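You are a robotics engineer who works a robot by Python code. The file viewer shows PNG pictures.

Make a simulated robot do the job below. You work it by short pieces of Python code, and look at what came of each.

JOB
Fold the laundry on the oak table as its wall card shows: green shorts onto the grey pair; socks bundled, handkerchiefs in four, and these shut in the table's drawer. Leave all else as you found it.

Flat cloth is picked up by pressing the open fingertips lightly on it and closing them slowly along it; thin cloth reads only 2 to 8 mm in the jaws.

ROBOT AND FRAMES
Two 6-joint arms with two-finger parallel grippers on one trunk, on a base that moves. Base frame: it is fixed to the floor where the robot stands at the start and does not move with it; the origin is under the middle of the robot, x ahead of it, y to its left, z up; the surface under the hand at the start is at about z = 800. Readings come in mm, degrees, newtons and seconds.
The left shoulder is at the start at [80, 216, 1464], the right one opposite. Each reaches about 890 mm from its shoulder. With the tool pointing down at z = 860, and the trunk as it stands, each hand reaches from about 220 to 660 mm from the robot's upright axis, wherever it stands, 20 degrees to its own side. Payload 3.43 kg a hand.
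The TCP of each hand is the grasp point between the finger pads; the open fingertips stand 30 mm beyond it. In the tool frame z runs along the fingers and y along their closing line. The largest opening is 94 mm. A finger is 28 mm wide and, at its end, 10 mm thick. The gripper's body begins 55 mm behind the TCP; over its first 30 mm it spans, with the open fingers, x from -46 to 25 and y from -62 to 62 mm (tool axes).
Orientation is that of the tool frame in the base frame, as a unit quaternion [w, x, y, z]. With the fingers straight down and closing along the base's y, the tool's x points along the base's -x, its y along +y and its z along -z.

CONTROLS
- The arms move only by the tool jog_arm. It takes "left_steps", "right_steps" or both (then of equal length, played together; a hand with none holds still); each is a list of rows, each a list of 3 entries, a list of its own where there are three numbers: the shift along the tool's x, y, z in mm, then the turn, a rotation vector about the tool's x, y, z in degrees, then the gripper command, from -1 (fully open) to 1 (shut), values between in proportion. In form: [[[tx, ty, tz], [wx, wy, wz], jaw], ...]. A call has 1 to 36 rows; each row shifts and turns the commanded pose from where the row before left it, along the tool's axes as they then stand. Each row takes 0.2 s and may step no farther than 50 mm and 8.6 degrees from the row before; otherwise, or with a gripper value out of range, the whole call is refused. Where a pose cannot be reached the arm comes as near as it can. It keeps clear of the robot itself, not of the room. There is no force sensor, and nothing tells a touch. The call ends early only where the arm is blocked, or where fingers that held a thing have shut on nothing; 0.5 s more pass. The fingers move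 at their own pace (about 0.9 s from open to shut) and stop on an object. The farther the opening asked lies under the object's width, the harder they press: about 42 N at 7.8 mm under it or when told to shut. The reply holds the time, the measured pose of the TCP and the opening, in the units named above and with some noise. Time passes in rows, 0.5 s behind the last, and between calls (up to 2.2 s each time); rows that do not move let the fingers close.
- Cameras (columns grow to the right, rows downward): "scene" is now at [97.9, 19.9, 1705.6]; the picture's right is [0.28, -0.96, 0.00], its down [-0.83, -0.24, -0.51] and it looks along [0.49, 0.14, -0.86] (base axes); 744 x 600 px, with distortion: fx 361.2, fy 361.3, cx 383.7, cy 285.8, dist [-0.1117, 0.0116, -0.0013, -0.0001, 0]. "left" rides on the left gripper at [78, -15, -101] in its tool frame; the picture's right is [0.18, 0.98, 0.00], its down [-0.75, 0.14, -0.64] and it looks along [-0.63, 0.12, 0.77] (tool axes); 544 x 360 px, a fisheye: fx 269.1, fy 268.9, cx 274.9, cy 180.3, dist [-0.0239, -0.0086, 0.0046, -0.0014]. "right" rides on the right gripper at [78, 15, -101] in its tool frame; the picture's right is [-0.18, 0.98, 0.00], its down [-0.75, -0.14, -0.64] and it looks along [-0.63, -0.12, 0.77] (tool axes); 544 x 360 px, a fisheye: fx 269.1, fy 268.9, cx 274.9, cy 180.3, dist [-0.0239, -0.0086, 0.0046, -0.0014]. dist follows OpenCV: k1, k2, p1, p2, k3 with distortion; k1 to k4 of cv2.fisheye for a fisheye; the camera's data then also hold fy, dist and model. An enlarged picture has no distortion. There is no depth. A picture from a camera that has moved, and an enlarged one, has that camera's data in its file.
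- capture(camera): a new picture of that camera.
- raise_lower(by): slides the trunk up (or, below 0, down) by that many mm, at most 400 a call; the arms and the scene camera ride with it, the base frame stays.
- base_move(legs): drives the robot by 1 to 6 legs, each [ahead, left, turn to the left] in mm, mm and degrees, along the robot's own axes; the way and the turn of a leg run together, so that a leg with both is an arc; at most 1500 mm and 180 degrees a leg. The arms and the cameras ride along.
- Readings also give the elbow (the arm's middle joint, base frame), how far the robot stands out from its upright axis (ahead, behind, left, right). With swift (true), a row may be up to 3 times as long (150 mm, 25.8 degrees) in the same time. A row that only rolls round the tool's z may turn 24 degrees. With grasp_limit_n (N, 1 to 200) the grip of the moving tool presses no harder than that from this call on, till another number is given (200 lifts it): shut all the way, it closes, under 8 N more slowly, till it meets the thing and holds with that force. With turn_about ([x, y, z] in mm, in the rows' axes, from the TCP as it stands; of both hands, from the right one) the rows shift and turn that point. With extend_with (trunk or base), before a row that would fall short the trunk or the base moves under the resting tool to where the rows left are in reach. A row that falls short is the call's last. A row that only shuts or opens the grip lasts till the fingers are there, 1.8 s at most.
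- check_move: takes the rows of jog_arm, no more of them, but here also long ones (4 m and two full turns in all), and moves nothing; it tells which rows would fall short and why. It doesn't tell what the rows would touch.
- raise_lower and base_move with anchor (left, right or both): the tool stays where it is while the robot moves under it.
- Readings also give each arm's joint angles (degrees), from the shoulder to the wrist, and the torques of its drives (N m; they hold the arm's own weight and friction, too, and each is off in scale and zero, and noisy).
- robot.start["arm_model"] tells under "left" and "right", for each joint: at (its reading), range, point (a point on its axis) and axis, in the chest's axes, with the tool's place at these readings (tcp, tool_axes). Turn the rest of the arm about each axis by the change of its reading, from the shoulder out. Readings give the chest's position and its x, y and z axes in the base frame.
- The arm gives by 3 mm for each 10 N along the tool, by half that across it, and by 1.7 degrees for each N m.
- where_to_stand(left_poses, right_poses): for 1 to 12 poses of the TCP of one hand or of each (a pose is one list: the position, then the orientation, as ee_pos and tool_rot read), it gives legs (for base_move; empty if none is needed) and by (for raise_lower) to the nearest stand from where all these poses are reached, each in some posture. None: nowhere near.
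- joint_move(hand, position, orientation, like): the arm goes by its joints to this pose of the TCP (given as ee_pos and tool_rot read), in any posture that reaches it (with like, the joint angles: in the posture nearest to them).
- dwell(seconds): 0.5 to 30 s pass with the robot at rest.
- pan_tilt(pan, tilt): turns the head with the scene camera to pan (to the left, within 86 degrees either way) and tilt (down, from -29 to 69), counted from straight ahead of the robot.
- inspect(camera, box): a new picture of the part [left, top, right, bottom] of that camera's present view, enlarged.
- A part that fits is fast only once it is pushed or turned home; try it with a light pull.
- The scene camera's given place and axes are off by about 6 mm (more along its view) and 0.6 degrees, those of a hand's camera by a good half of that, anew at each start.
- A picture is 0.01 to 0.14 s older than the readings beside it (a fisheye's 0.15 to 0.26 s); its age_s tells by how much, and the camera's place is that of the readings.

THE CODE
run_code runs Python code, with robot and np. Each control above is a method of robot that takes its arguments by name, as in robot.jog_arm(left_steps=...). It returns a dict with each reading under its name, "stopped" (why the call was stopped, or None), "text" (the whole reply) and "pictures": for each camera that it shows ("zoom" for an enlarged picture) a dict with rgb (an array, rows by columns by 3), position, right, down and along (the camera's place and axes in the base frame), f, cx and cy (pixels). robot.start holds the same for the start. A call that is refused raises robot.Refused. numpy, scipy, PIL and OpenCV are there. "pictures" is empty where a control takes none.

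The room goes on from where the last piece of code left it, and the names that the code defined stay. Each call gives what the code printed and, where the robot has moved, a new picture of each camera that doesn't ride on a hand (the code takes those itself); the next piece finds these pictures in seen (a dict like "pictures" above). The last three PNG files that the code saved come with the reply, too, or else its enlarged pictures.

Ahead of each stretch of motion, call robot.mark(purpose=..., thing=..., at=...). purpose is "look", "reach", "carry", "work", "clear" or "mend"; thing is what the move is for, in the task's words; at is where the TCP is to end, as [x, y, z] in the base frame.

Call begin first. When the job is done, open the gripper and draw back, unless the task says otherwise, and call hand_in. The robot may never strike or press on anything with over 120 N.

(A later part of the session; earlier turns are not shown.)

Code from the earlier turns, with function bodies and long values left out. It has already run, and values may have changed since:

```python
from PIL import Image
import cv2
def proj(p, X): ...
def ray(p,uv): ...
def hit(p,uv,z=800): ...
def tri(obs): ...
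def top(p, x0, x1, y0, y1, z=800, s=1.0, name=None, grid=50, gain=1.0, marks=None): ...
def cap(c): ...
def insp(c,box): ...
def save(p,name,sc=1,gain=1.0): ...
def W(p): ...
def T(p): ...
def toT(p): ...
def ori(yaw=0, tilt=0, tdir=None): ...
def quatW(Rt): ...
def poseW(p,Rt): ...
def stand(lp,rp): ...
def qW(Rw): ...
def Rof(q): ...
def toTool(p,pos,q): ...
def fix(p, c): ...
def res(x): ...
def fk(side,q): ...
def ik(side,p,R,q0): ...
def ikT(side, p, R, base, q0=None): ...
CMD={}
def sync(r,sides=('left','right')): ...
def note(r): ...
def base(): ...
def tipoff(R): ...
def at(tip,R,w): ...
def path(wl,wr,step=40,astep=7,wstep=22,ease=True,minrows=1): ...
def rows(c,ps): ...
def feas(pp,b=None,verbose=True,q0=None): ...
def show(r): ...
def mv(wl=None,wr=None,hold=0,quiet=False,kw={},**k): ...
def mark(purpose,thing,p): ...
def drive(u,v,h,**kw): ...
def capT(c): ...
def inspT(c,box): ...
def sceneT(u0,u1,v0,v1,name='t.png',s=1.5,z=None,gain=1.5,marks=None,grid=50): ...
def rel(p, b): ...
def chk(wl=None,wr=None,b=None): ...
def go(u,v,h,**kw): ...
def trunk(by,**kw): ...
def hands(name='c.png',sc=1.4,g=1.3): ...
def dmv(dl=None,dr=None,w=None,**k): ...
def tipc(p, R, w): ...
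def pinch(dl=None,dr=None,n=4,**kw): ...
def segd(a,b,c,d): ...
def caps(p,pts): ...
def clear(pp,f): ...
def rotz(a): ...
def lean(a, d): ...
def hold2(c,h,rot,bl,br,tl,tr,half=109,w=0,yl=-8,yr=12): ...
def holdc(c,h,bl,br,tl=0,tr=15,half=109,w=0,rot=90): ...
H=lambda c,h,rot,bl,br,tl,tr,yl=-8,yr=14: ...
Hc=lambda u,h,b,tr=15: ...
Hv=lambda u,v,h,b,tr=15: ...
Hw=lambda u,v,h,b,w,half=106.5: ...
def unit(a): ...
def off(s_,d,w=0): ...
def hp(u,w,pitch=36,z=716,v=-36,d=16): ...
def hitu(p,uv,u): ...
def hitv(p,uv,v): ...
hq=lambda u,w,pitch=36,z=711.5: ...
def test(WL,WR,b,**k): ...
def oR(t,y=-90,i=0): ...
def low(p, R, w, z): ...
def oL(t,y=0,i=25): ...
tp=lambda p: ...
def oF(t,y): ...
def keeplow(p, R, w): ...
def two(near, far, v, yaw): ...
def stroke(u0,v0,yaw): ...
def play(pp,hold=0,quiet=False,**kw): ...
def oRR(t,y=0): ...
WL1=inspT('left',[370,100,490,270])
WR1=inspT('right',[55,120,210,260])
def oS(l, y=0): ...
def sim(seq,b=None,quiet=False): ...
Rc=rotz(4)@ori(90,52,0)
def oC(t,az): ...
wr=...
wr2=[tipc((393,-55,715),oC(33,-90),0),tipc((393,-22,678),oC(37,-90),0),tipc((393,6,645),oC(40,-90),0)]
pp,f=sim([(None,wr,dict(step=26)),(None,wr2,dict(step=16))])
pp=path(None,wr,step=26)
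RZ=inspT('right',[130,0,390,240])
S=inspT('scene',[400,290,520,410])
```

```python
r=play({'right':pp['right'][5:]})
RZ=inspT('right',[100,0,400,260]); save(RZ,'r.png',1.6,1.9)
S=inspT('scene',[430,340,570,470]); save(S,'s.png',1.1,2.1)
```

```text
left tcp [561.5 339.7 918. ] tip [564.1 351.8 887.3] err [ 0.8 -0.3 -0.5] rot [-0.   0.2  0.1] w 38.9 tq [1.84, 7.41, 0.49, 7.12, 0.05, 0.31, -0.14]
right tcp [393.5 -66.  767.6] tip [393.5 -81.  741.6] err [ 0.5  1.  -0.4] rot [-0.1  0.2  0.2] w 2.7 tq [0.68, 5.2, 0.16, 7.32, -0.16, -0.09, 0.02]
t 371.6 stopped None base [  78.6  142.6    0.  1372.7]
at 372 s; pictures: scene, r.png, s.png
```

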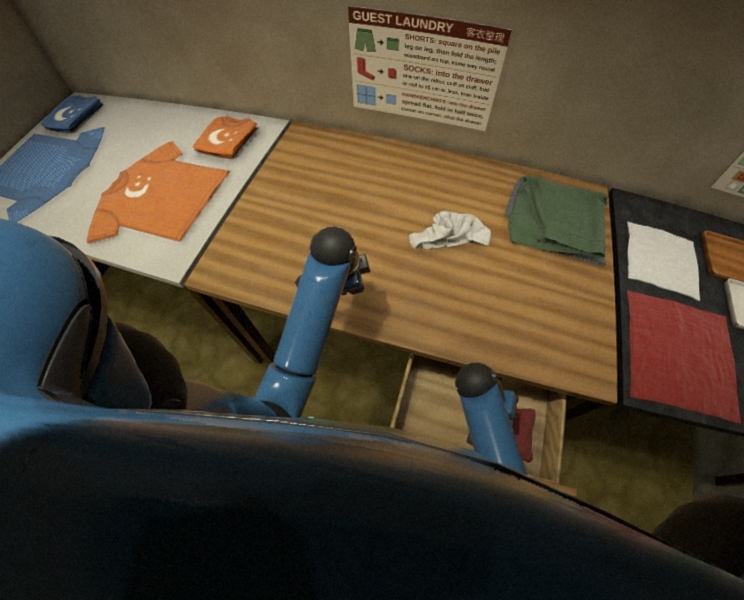

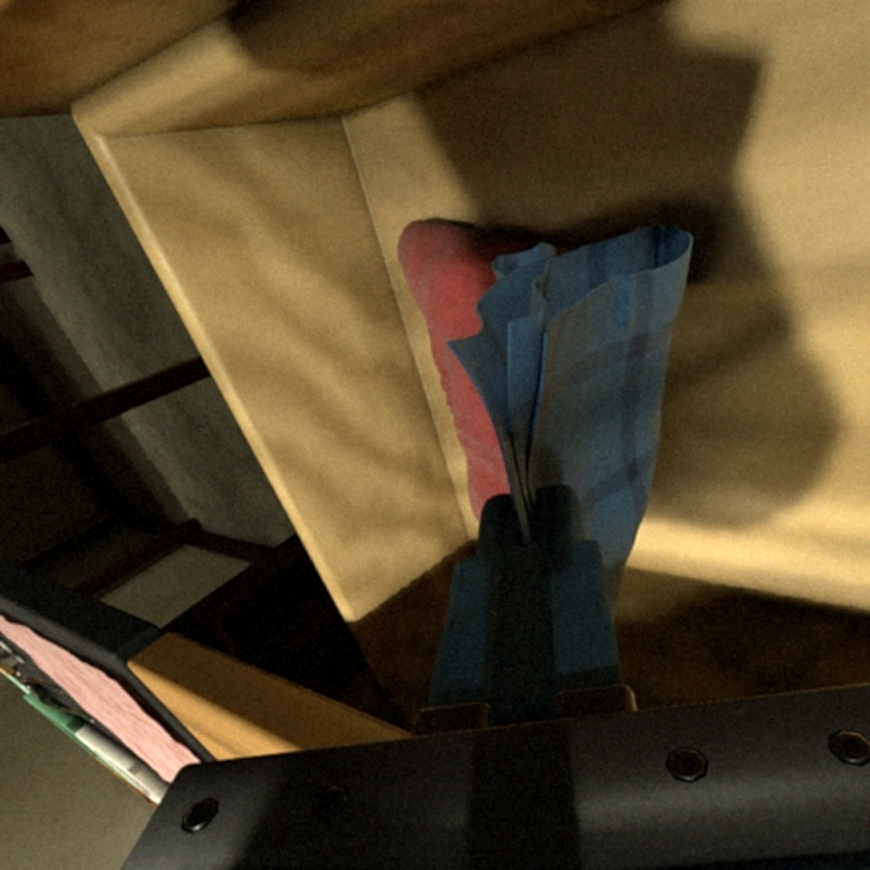

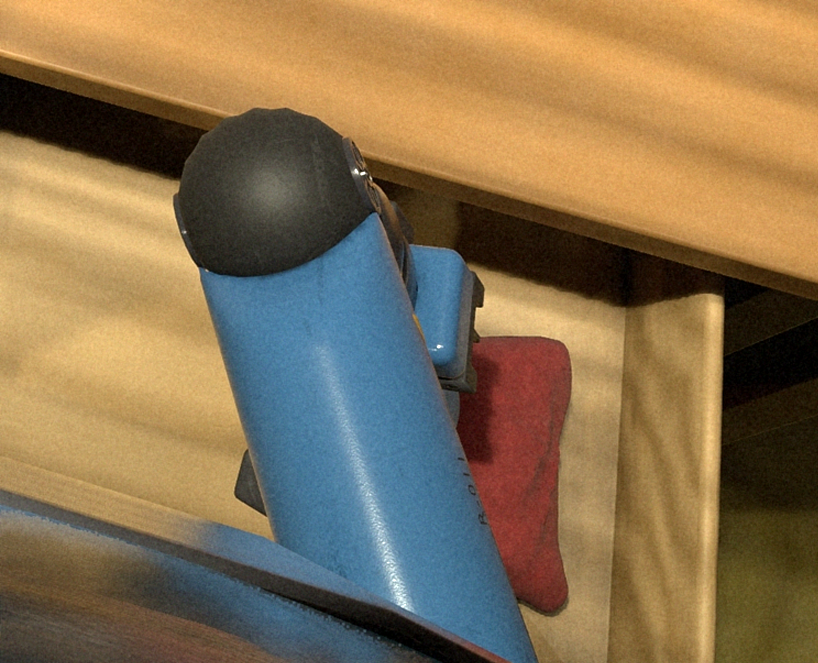

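```python
print(RZ['position'])
tip=tp(CMD['right'])
for n,px in (('bottom corner',(680,230)),('bottom far',(622,590)),('top corner',(520,255)),('top raw',(450,343)),('bot raw',(555,300))):
    o=[]
    for z in (640,660,680,720,750):
        P=hit(RZ,np.array([px])/1.6,z)[0]; o.append((np.round(P).tolist(),round(np.linalg.norm(P-tip))))
    print(n,o)
```

```text
[313.2151957   -2.45737924 849.83653901]
bottom corner [([339.0, -73.0, 640.0], 116), ([336.0, -66.0, 660.0], 101), ([334.0, -59.0, 680.0], 89), ([329.0, -46.0, 720.0], 77), ([325.0, -36.0, 750.0], 82)]
bottom far [([499.0, -106.0, 640.0], 149), ([481.0, -96.0, 660.0], 121), ([463.0, -86.0, 680.0], 94), ([428.0, -67.0, 720.0], 44), ([401.0, -52.0, 750.0], 32)]
top corner [([339.0, -136.0, 640.0], 127), ([337.0, -123.0, 660.0], 108), ([334.0, -110.0, 680.0], 90), ([329.0, -85.0, 720.0], 67), ([326.0, -66.0, 750.0], 70)]
top raw [([370.0, -182.0, 640.0], 144), ([364.0, -165.0, 660.0], 120), ([359.0, -147.0, 680.0], 96), ([348.0, -113.0, 720.0], 59), ([340.0, -88.0, 750.0], 54)]
bot raw [([356.0, -123.0, 640.0], 116), ([352.0, -112.0, 660.0], 96), ([348.0, -100.0, 680.0], 79), ([340.0, -77.0, 720.0], 58), ([334.0, -60.0, 750.0], 64)]
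at 372 s; pictures: none, as the robot has not moved
```

```python
wr2=[tipc((393,-103,741),oC(35,-90),0),tipc((393,-96,726),oC(38,-90),0),tipc((393,-68,712),oC(40,-90),0),tipc((393,-32,682),oC(40,-90),0),tipc((393,4,652),oC(40,-90),0)]
r=mv(None,wr2,step=14)
RZ=inspT('right',[60,0,400,280]); save(RZ,'r.png',1.7,1.9)
S=inspT('scene',[410,340,570,470]); save(S,'s.png',1.1,2.1)
```

```text
left tcp [561.6 339.7 917.9] tip [564.2 351.9 887.2] err [ 0.9 -0.3 -0.6] rot [-0.   0.2  0.1] w 38.9 tq [1.65, 7.52, 0.61, 7.22, 0.08, 0.31, -0.2]
right tcp [393.5  24.6 674.7] tip [393.5   5.3 651.7] err [ 0.5  1.3 -0.3] rot [ 0.3 -0.   0.2] w 2.7 tq [0.85, 9.54, 0.46, 6.14, -0.08, -0.51, 0.09]
t 375.2 stopped None base [  78.8  142.6    0.  1372.7]
at 375 s; pictures: scene, r.png, s.png
```

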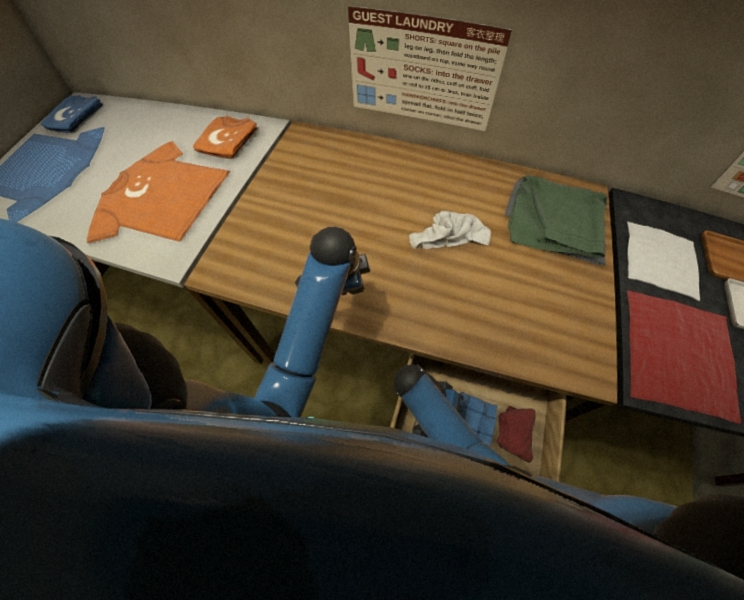

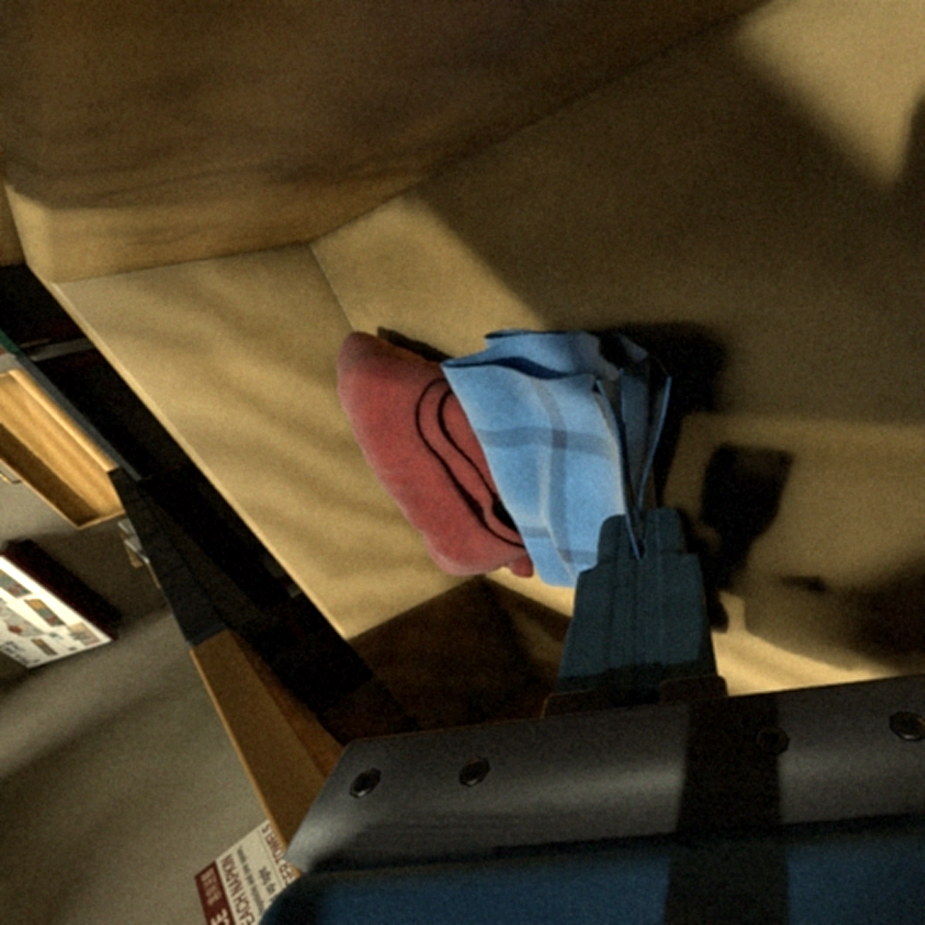

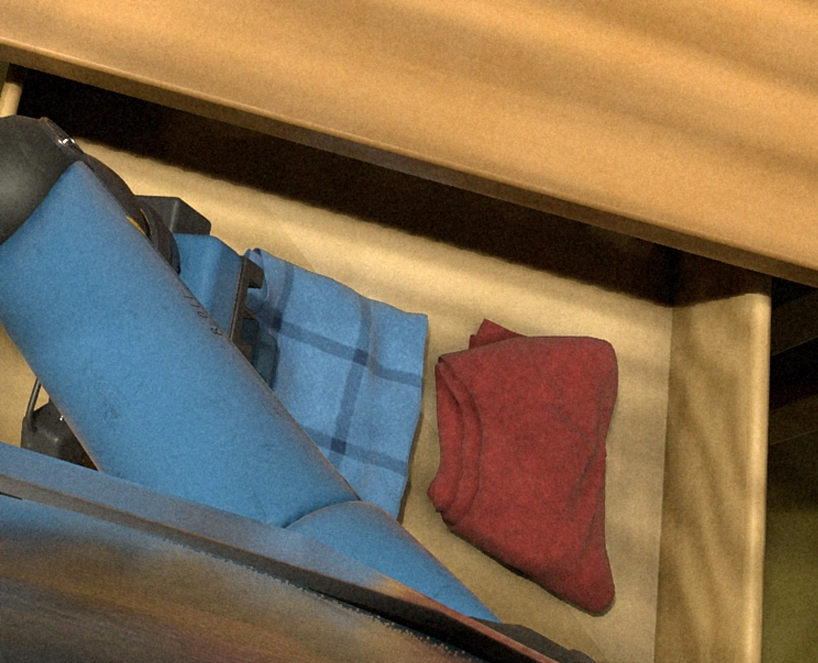

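```python
R40=oC(42,-90)
r=mv(None,[tipc((393,5,641),R40,0)],step=8,quiet=True)
mark('clear',"blue handkerchief",(420,20,850))
wr=[keeplow((393,5,641),R40,24),keeplow((393,24,644),oC(36,-90),26),keeplow((393,38,658),oC(30,-90),28),keeplow((395,40,720),oC(22,-85),30),tipc((415,0,800),lean(18,0)@lean(8,-90)@ori(0,0),34)]
r=mv(None,wr,step=[6,11,14,28,36],wstep=10)
RZ=inspT('right',[100,0,400,240]); save(RZ,'r.png',1.7,1.9)
S=inspT('scene',[410,340,570,470]); save(S,'s.png',1.1,2.1)
```

```text
left tcp [561.6 339.6 917.9] tip [564.2 351.8 887.2] err [ 0.9 -0.4 -0.6] rot [-0.   0.2  0.1] w 38.9 tq [1.69, 7.64, 0.59, 6.88, 0.06, 0.31, -0.14]
right tcp [406.    5.5 827.7] tip [401.9   1.4 795.1] err [ 0.2  1.4 -0.6] rot [-0.1  0.1 -0.1] w 33.8 tq [0.9, 4.07, 0.22, 7.37, 0.03, 0.3, 0.09]
t 379.2 stopped None base [  78.8  142.6    0.  1372.7]
at 379 s; pictures: scene, r.png, s.png
```

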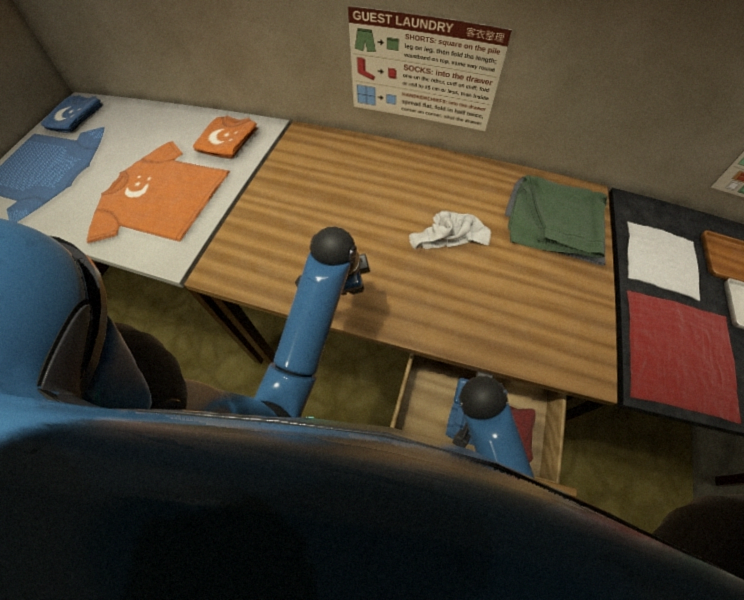

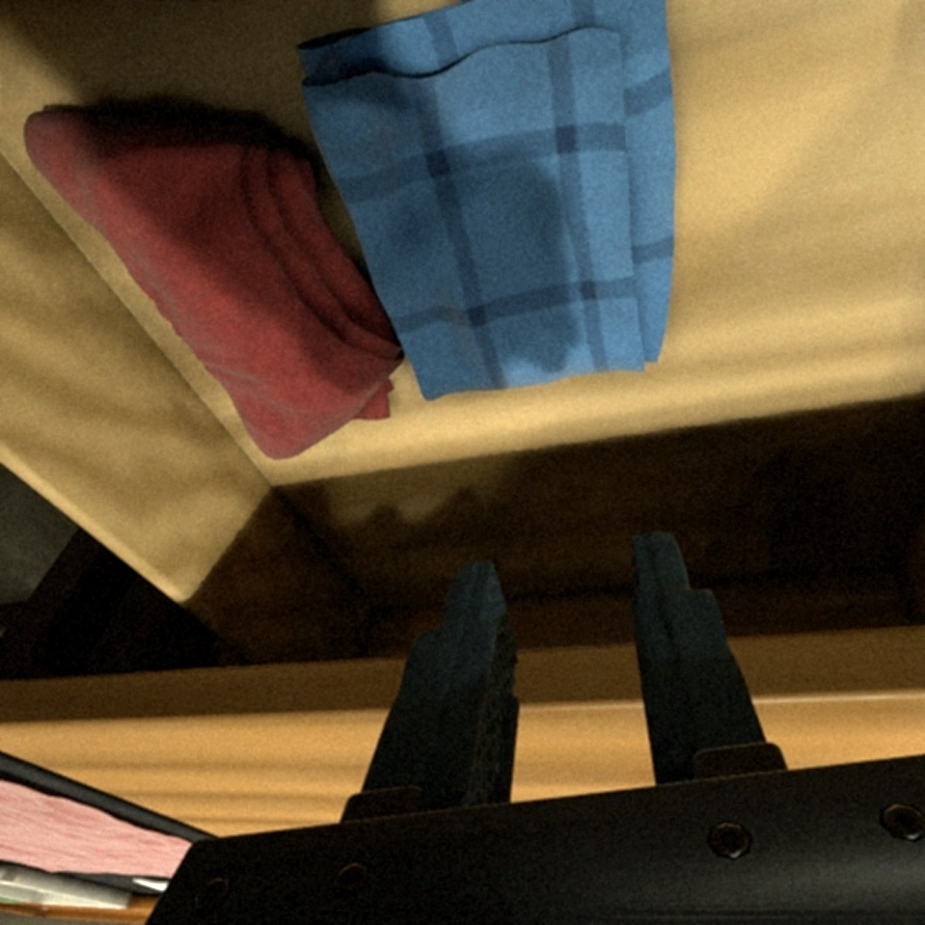

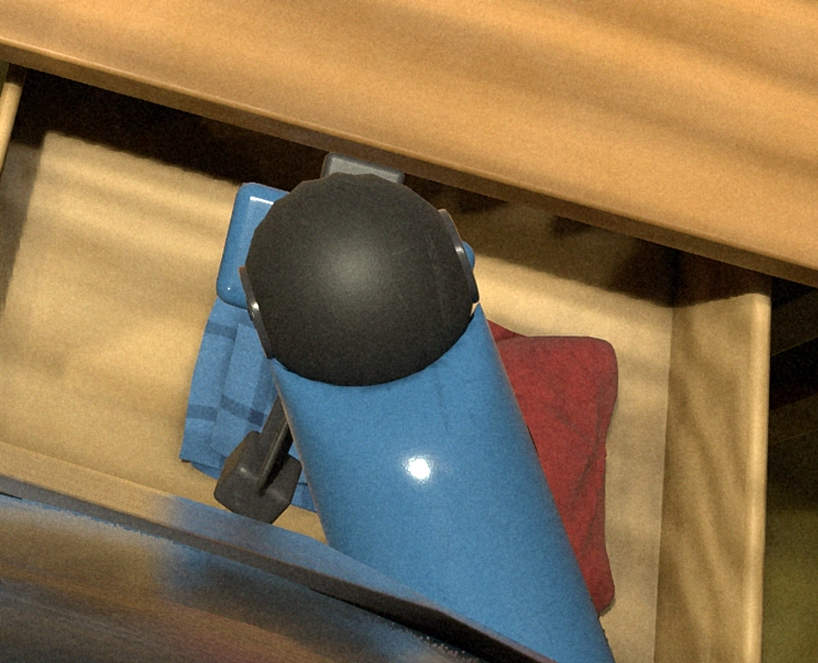

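```python
save(WL1,'l.png',1.9,0.95); save(WR1,'r.png',1.9,0.95)
WS=inspT('scene',[403,200,498,260]); save(WS,'s.png',1.7,1.15)
print(WL1['position'],WR1['position'],WS['position'],WS['rgb'].shape)
```

```text
[631.071939   313.78478272 939.13974744] [636.27686676 -46.18027438 945.9919989 ] [ 172.12886504  155.60971584 1616.98287883] (603, 744, 3)
at 379 s; pictures: l.png, r.png, s.png
```

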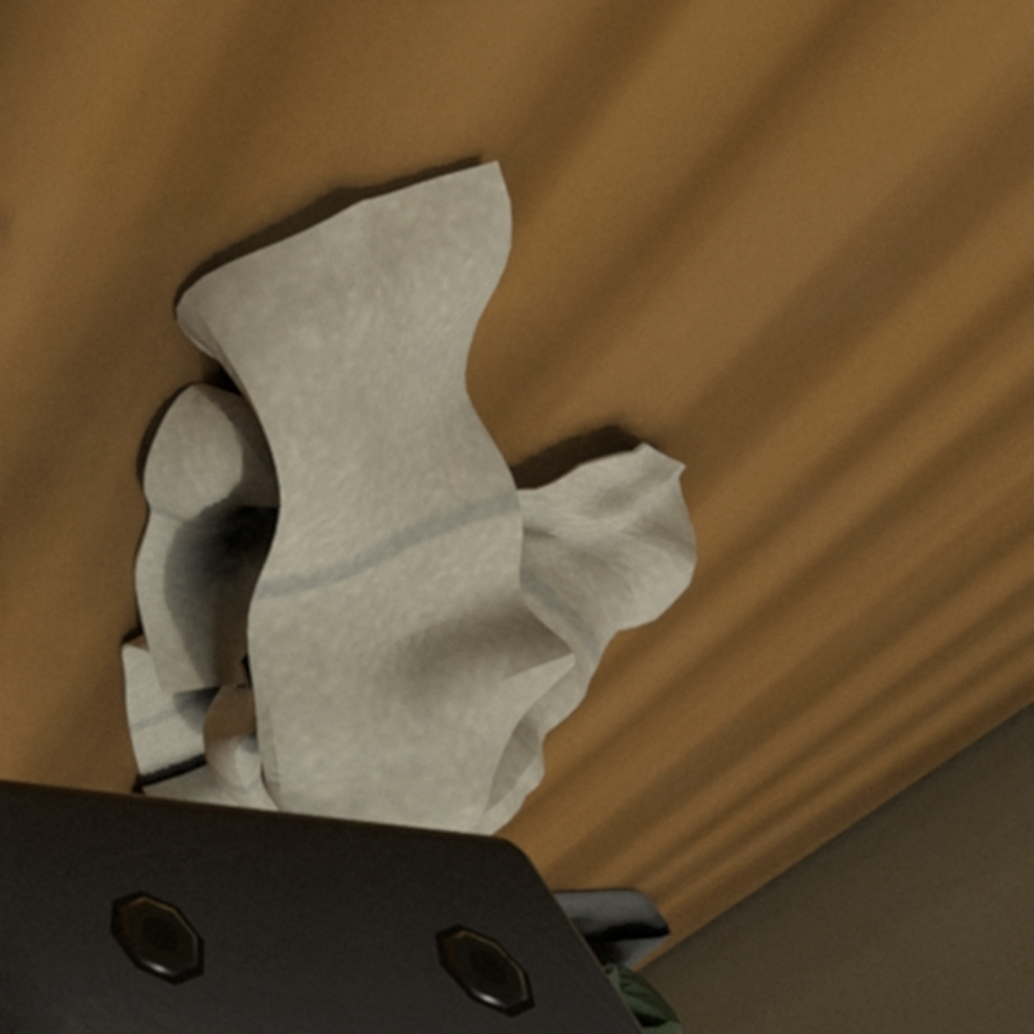

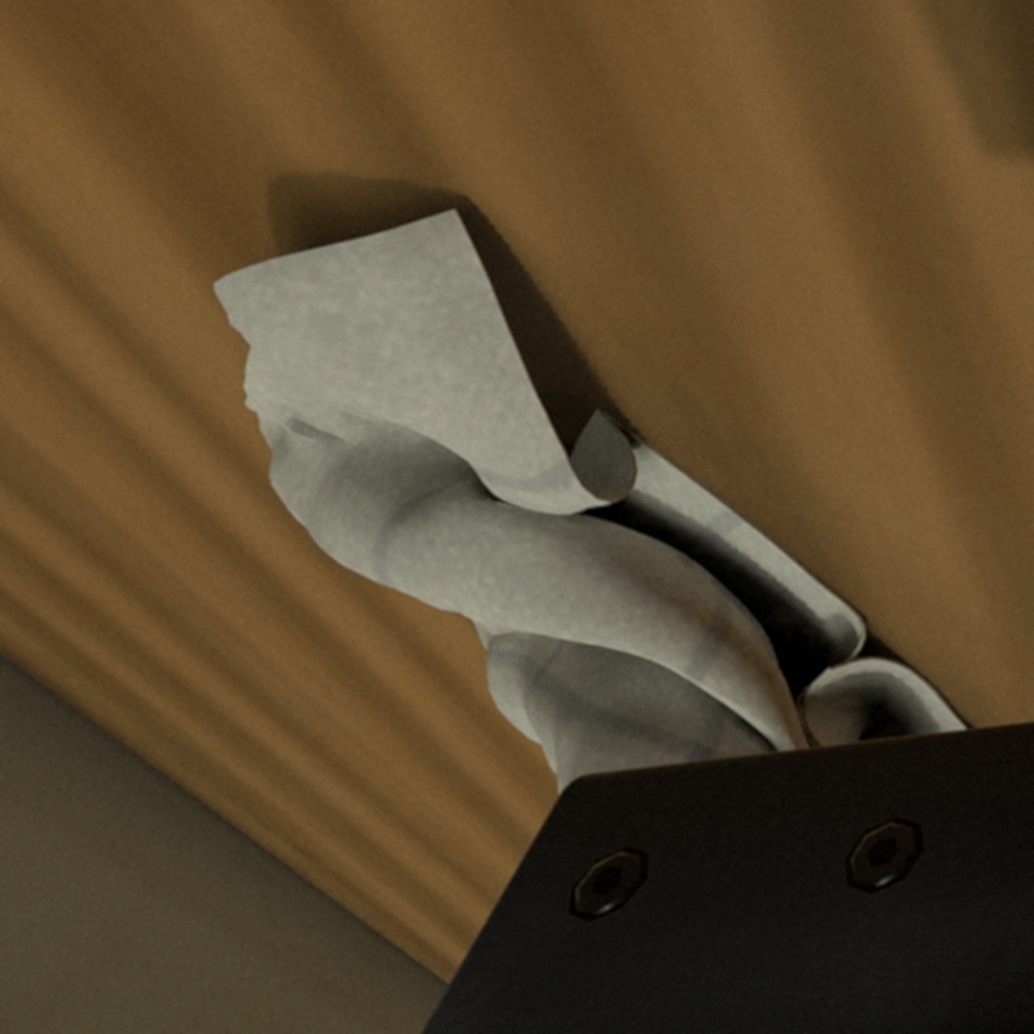

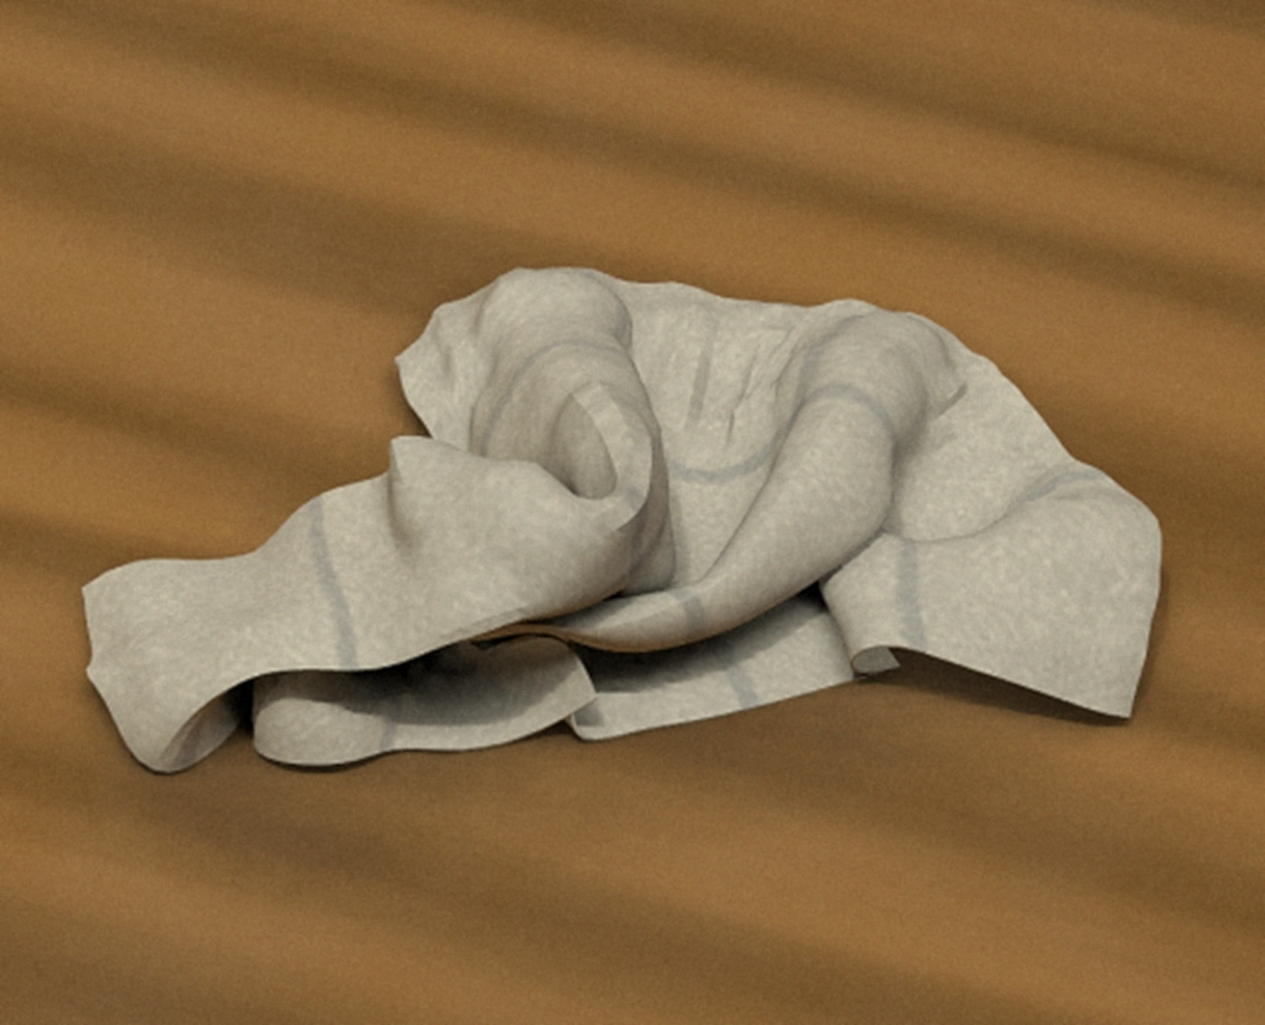

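```python
def t3(n,*obs):
    X,res=tri([(p,np.array(px)/s_) for p,px,s_ in obs]); print(n,np.round(X,1),[r_.tolist() for r_ in res]); return X
W1=t3('W1',(WS,(1130,716),1.7),(WR1,(456,209),1.9))
t3('W1 far',(WS,(1158,520),1.7),(WR1,(214,287),1.9))
t3('W1 edge',(WS,(915,648),1.7),(WR1,(568,462),1.9))
t3('curl',(WS,(898,662),1.7),(WR1,(598,410),1.9))
W2=t3('W2',(WS,(84,588),1.7),(WL1,(497,161),1.9))
t3('W2b',(WS,(160,771),1.7),(WL1,(177,315),1.9))
W3=t3('W3',(WS,(597,693),1.7),(WL1,(163,693),1.9))
t3('W3r',(WS,(597,693),1.7),(WR1,(862,657),1.9),(WL1,(163,693),1.9))
t3('W3 edge',(WS,(385,751),1.7),(WL1,(148,512),1.9))
t3('W3 other',(WS,(565,645),1.7),(WL1,(215,688),1.9))
t3('fold',(WS,(585,740),1.7),(WL1,(123,645),1.9),(WR1,(862,620),1.9))
t3('W4',(WS,(397,359),1.7),(WL1,(642,443),1.9))
save(inspT('scene',[432,230,464,250]),'s.png',1.4,1.5)
Image.fromarray(np.clip(cv2.resize(WR1['rgb'][300:420,390:530],None,fx=7,fy=7,interpolation=cv2.INTER_CUBIC)*1.5,0,255).astype(np.uint8)).save('r.png')
Image.fromarray(np.clip(cv2.resize(WL1['rgb'][250:430,50:180],None,fx=6,fy=6,interpolation=cv2.INTER_CUBIC)*1.4,0,255).astype(np.uint8)).save('l.png')
```

```text
W1 [834.9  38.1 805.7] [[1.8, -1.7], [3.2, 0.5]]
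W1 far [870.9  42.6 827.1] [[2.2, -1.5], [3.8, 0.7]]
W1 edge [829.3  86.1 819. ] [[2.4, -2.8], [4.2, -0.1]]
curl [838.3  87.7 801.6] [[1.5, -1.8], [2.5, -0.0]]
W2 [805.1 262.3 805.4] [[-2.0, -4.3], [-7.4, 1.7]]
W2b [761.9 234.  806.4] [[-0.3, -4.3], [-5.5, -0.5]]
W3 [801.  149.3 815.3] [[-0.3, -2.8], [-2.7, -0.5]]
W3r [799.  149.8 814.1] [[-3.3, 3.1], [-10.2, 4.1], [-8.0, -3.4]]
W3 edge [782.5 189.6 803.6] [[-0.2, -3.7], [-4.0, -0.6]]
W3 other [805.4 158.  821.7] [[-0.1, -0.6], [-0.6, -0.1]]
fold [799.9 148.8 801.4] [[1.4, -4.8], [-2.6, -0.8], [2.0, -0.2]]
W4 [884.  210.7 809.1] [[-1.7, -3.2], [-4.7, 0.7]]
at 379 s; pictures: s.png, r.png, l.png
```

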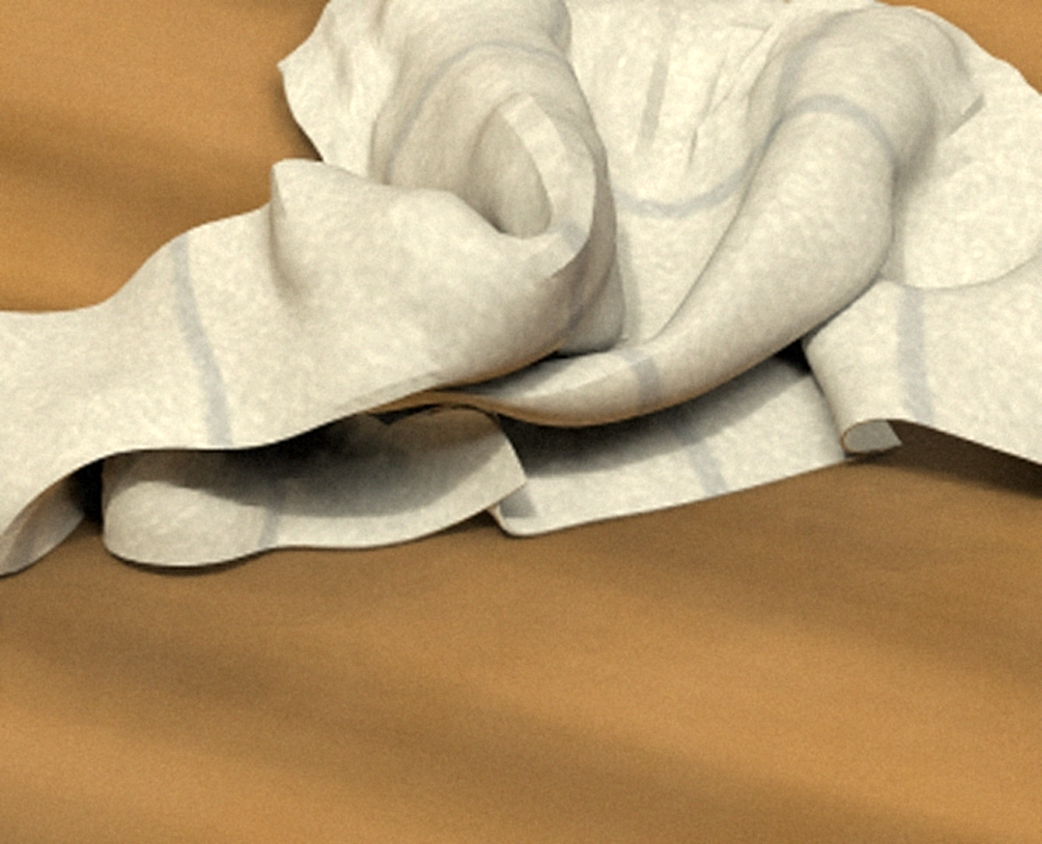

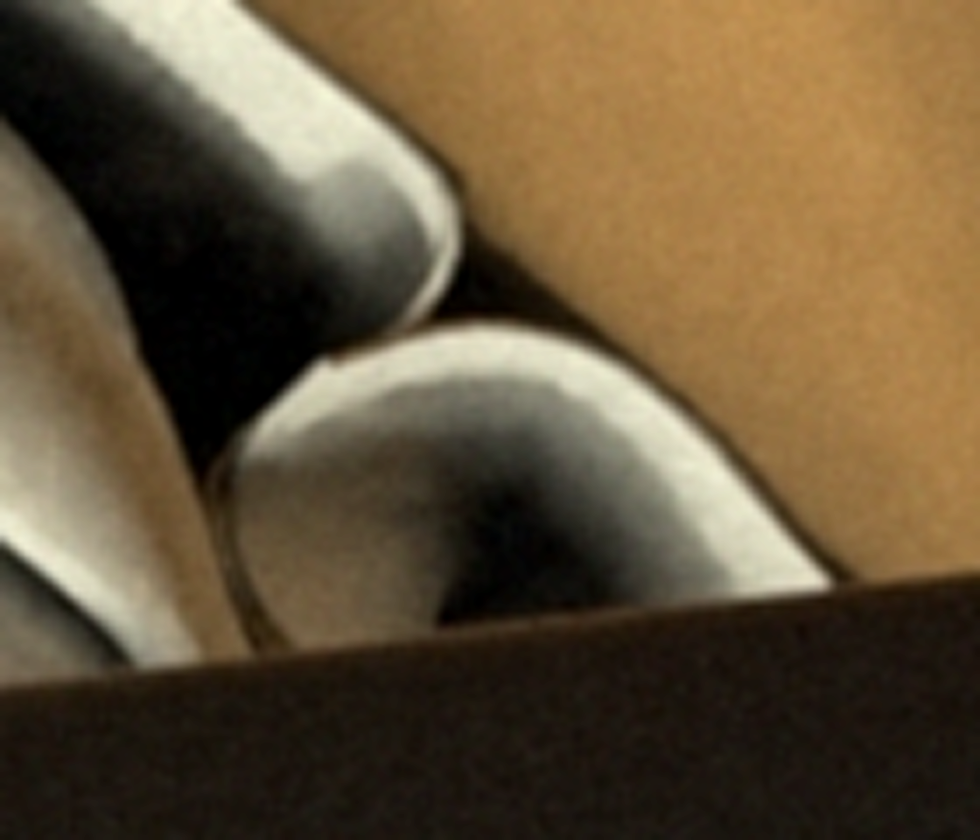

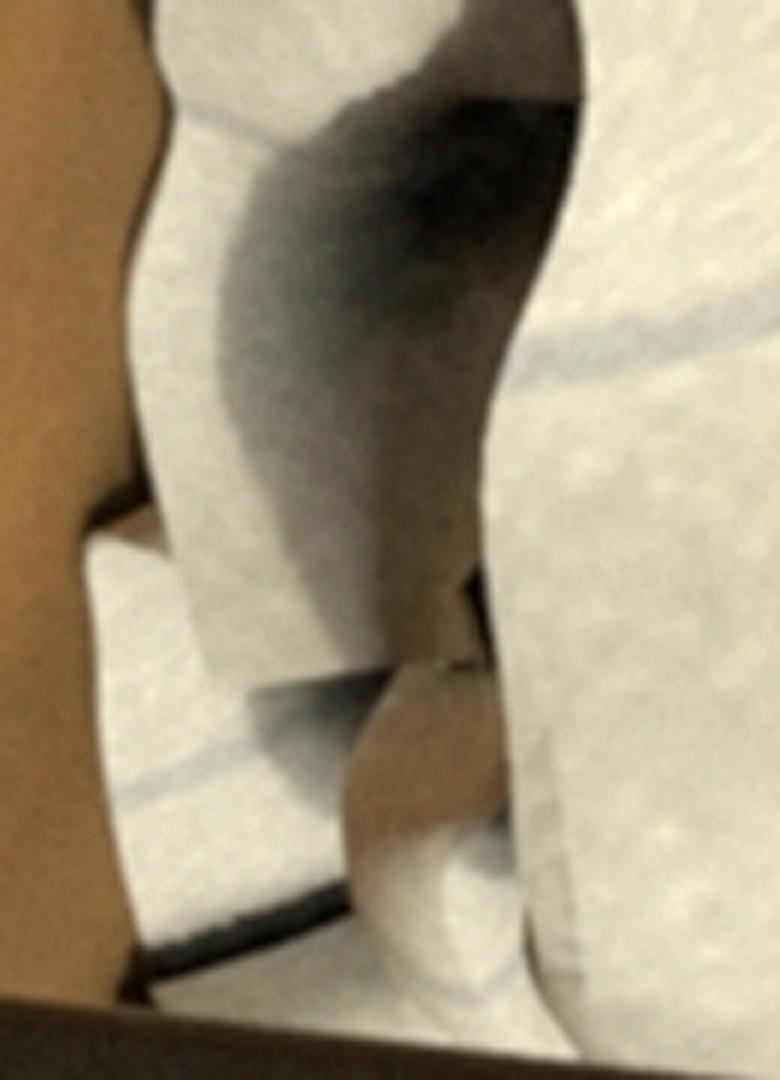

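```python
Rw=oC(48,6)
mark('reach',"white handkerchief, right corner",(825,62,840))
wr=[tipc((450,5,850),lean(24,0)@ori(25,0),32),tipc((620,35,865),lean(36,4)@ori(70,0),30),keeplow((770,59,830),oC(47,6),30),keeplow((808,63,812),Rw,30)]
pp,f=sim([(None,wr,dict(step=[36,45,40,22]))])
r=mv(None,wr,step=[36,45,40,22])
RZ=inspT('right',[130,40,350,240]); save(RZ,'r.png',1.8,1.25)
WS2=inspT('scene',[455,210,505,255]); save(WS2,'s.png',1.2,1.3)
```

```text
left 18 err 0.0 bad [] qmin [ -3.  -0. 115.  -1. -97. -57.] qmax [ -3.  -0. 115.  -1. -97. -57.] dq 0.0 elbz 1010 camz 1003
right 18 err 0.0 bad [] qmin [-29. -24.  56. -16. -84. -78.] qmax [-14.  26. 127.  -8. -34.  27.] dq 9.8 elbz 1009 camz 906
clearance [220, 219, 218, 218, 217, 213, 207, 201, 196, 193, 193, 197, 199, 197, 201, 204, 206, 207] (3, 3)
every row is in reach [ 0  1  2  3  4  5  6  7  8  9 10 11 12 13 14 15 16 17]
left tcp [561.6 339.6 917.9] tip [564.2 351.8 887.2] err [ 0.9 -0.4 -0.6] rot [-0.   0.2  0.1] w 38.9 tq [1.6, 7.77, 0.61, 7.2, 0.09, 0.27, -0.2]
right tcp [796.4  63.2 843.1] tip [818.5  65.5 823. ] err [ 0.6  1.5 -0.1] rot [ 0.1  0.1 -0.1] w 30.8 tq [1.12, 19.16, 0.09, 8.35, 0.21, 0.92, 0.06]
t 383.2 stopped None base [  78.9  142.5    0.  1372.7]
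at 383 s; pictures: scene, r.png, s.png
```

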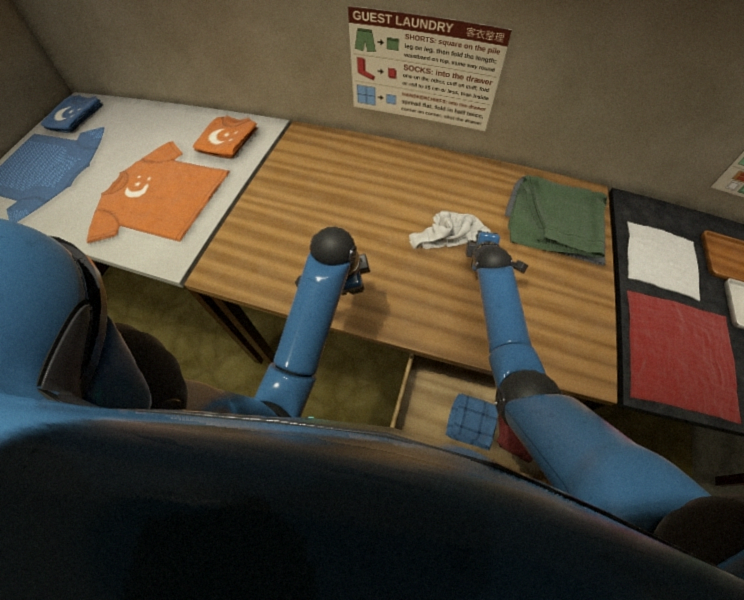

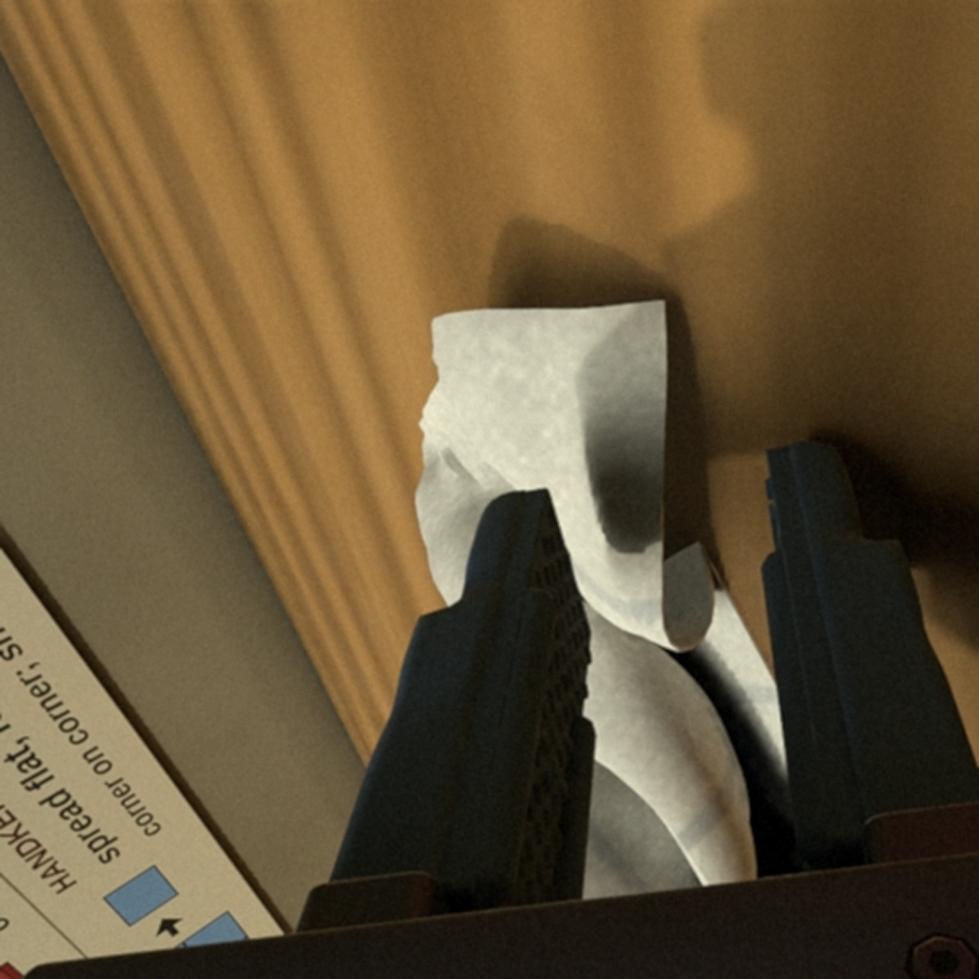

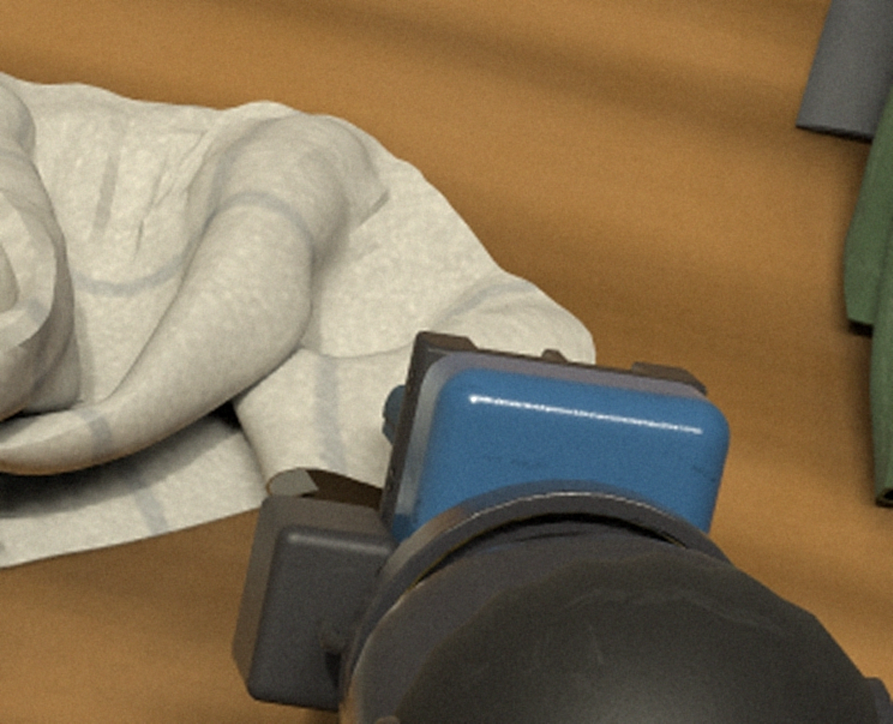

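```python
t3('W1',(WS,(1130,716),1.7),(WR1,(456,209),1.9),(RZ,(665,300),1.8))
t3('W1 two',(WS,(1130,716),1.7),(RZ,(665,300),1.8))
t3('edge',(WS,(915,648),1.7),(RZ,(663,607),1.8))
t3('curl',(WS,(898,662),1.7),(RZ,(698,543),1.8))
t3('far',(WS,(1158,520),1.7),(RZ,(432,320),1.8))
print(np.round(hit(RZ,np.array([[668,278],[705,440],[698,543]])/1.8,800.5),1))
```

```text
W1 [835.4  38.  805.4] [[2.1, -2.3], [2.5, -0.3], [1.1, 1.2]]
W1 two [835.6  38.1 804.6] [[1.2, -1.7], [2.5, 0.7]]
edge [828.2  86.6 819.7] [[1.0, -1.8], [2.2, 0.4]]
curl [838.6  87.9 801.1] [[0.9, -1.6], [1.9, 0.3]]
far [872.   42.4 826. ] [[2.4, -1.8], [3.2, 1.7]]
[[840.3  37.  800.5]
 [835.2  64.3 800.5]
 [840.2  88.9 800.5]]
at 383 s; pictures: none, as the robot has not moved
```

```python
wr=[keeplow((822,67,807.7),Rw,30),keeplow((842,68,807.7),Rw,30),keeplow((845,65,818),oC(53,6),28),keeplow((846,62,828),oC(58,6),20),keeplow((846,62,828),oC(58,6),0)]
r=mv(None,wr,step=[10,9,8,8,6],wstep=10,hold=1)
RZ=inspT('right',[130,40,350,240]); save(RZ,'r.png',1.8,1.25)
```

```text
left tcp [561.6 339.7 917.9] tip [564.2 351.9 887.2] err [ 0.9 -0.3 -0.6] rot [-0.   0.2  0.1] w 38.9 tq [1.76, 7.29, 0.4, 7.05, -0.02, 0.27, -0.16]
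right tcp [820.3  60.5 843.9] tip [845.6  63.1 828. ] err [-0.4  1.1  0. ] rot [ 0.1  0.1 -0.1] w 1.6 tq [1.62, 20.12, 0.17, 8.44, 0.18, 1.22, 0.06]
t 386.1 stopped None base [  79.   142.6    0.  1372.7]
at 386 s; pictures: scene, r.png
```

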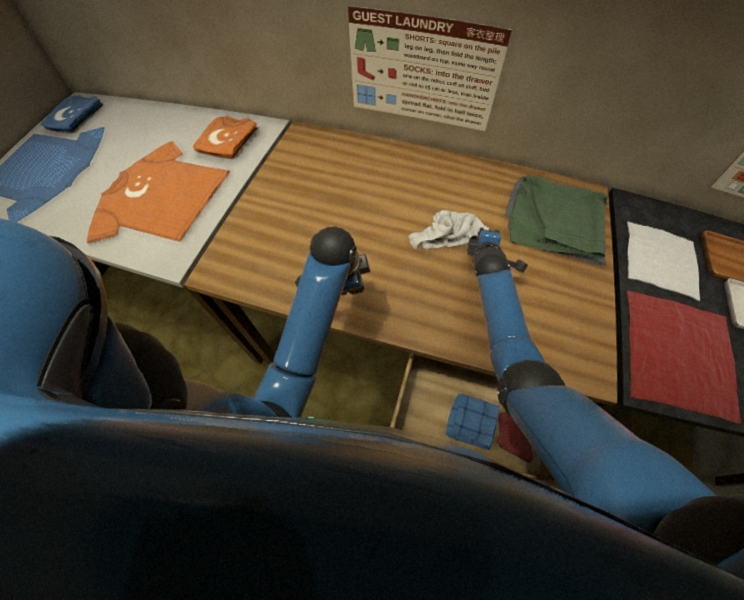

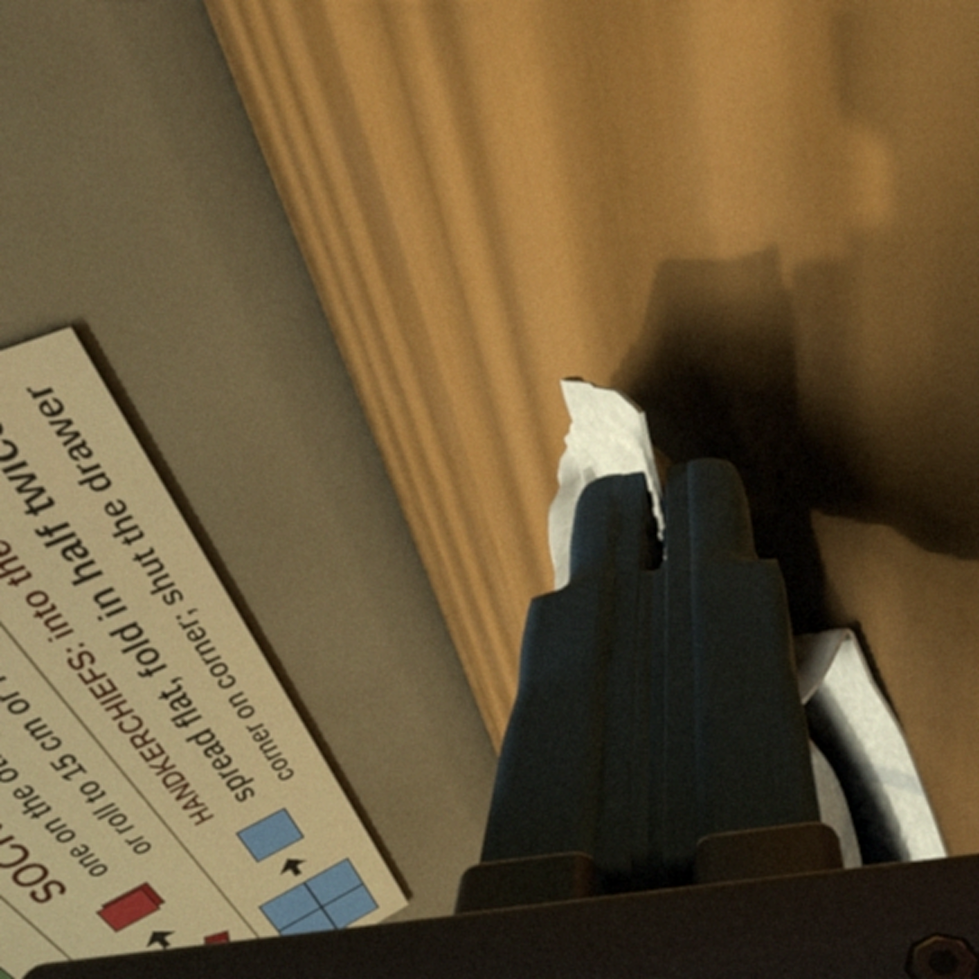

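```python
print(CMD)
print(base())
sceneT(440,1000,-60,500,s=1.6,gain=1.1,name='a.png')
hands()
```

```text
{'left': [array([560.72949017, 340.        , 918.53169549]), array([[-0.47552826,  0.8236391 ,  0.30901699],
       [ 0.8660254 ,  0.5       ,  0.        ],
       [-0.1545085 ,  0.26761657, -0.95105652]]), np.float64(40.0)], 'right': [array([820.697928  ,  59.34064507, 843.89757793]), array([[ 1.04528463e-01, -5.27016311e-01,  8.43402400e-01],
       [-9.94521895e-01, -5.53916463e-02,  8.86451643e-02],
       [-1.11022302e-16, -8.48048096e-01, -5.29919264e-01]]), np.float64(0.0)]}
(np.float64(78.95779691764288), np.float64(142.6385863148968), np.float64(0.01492958023996), np.float64(1372.7))
at 386 s; pictures: a.png, c.png
```

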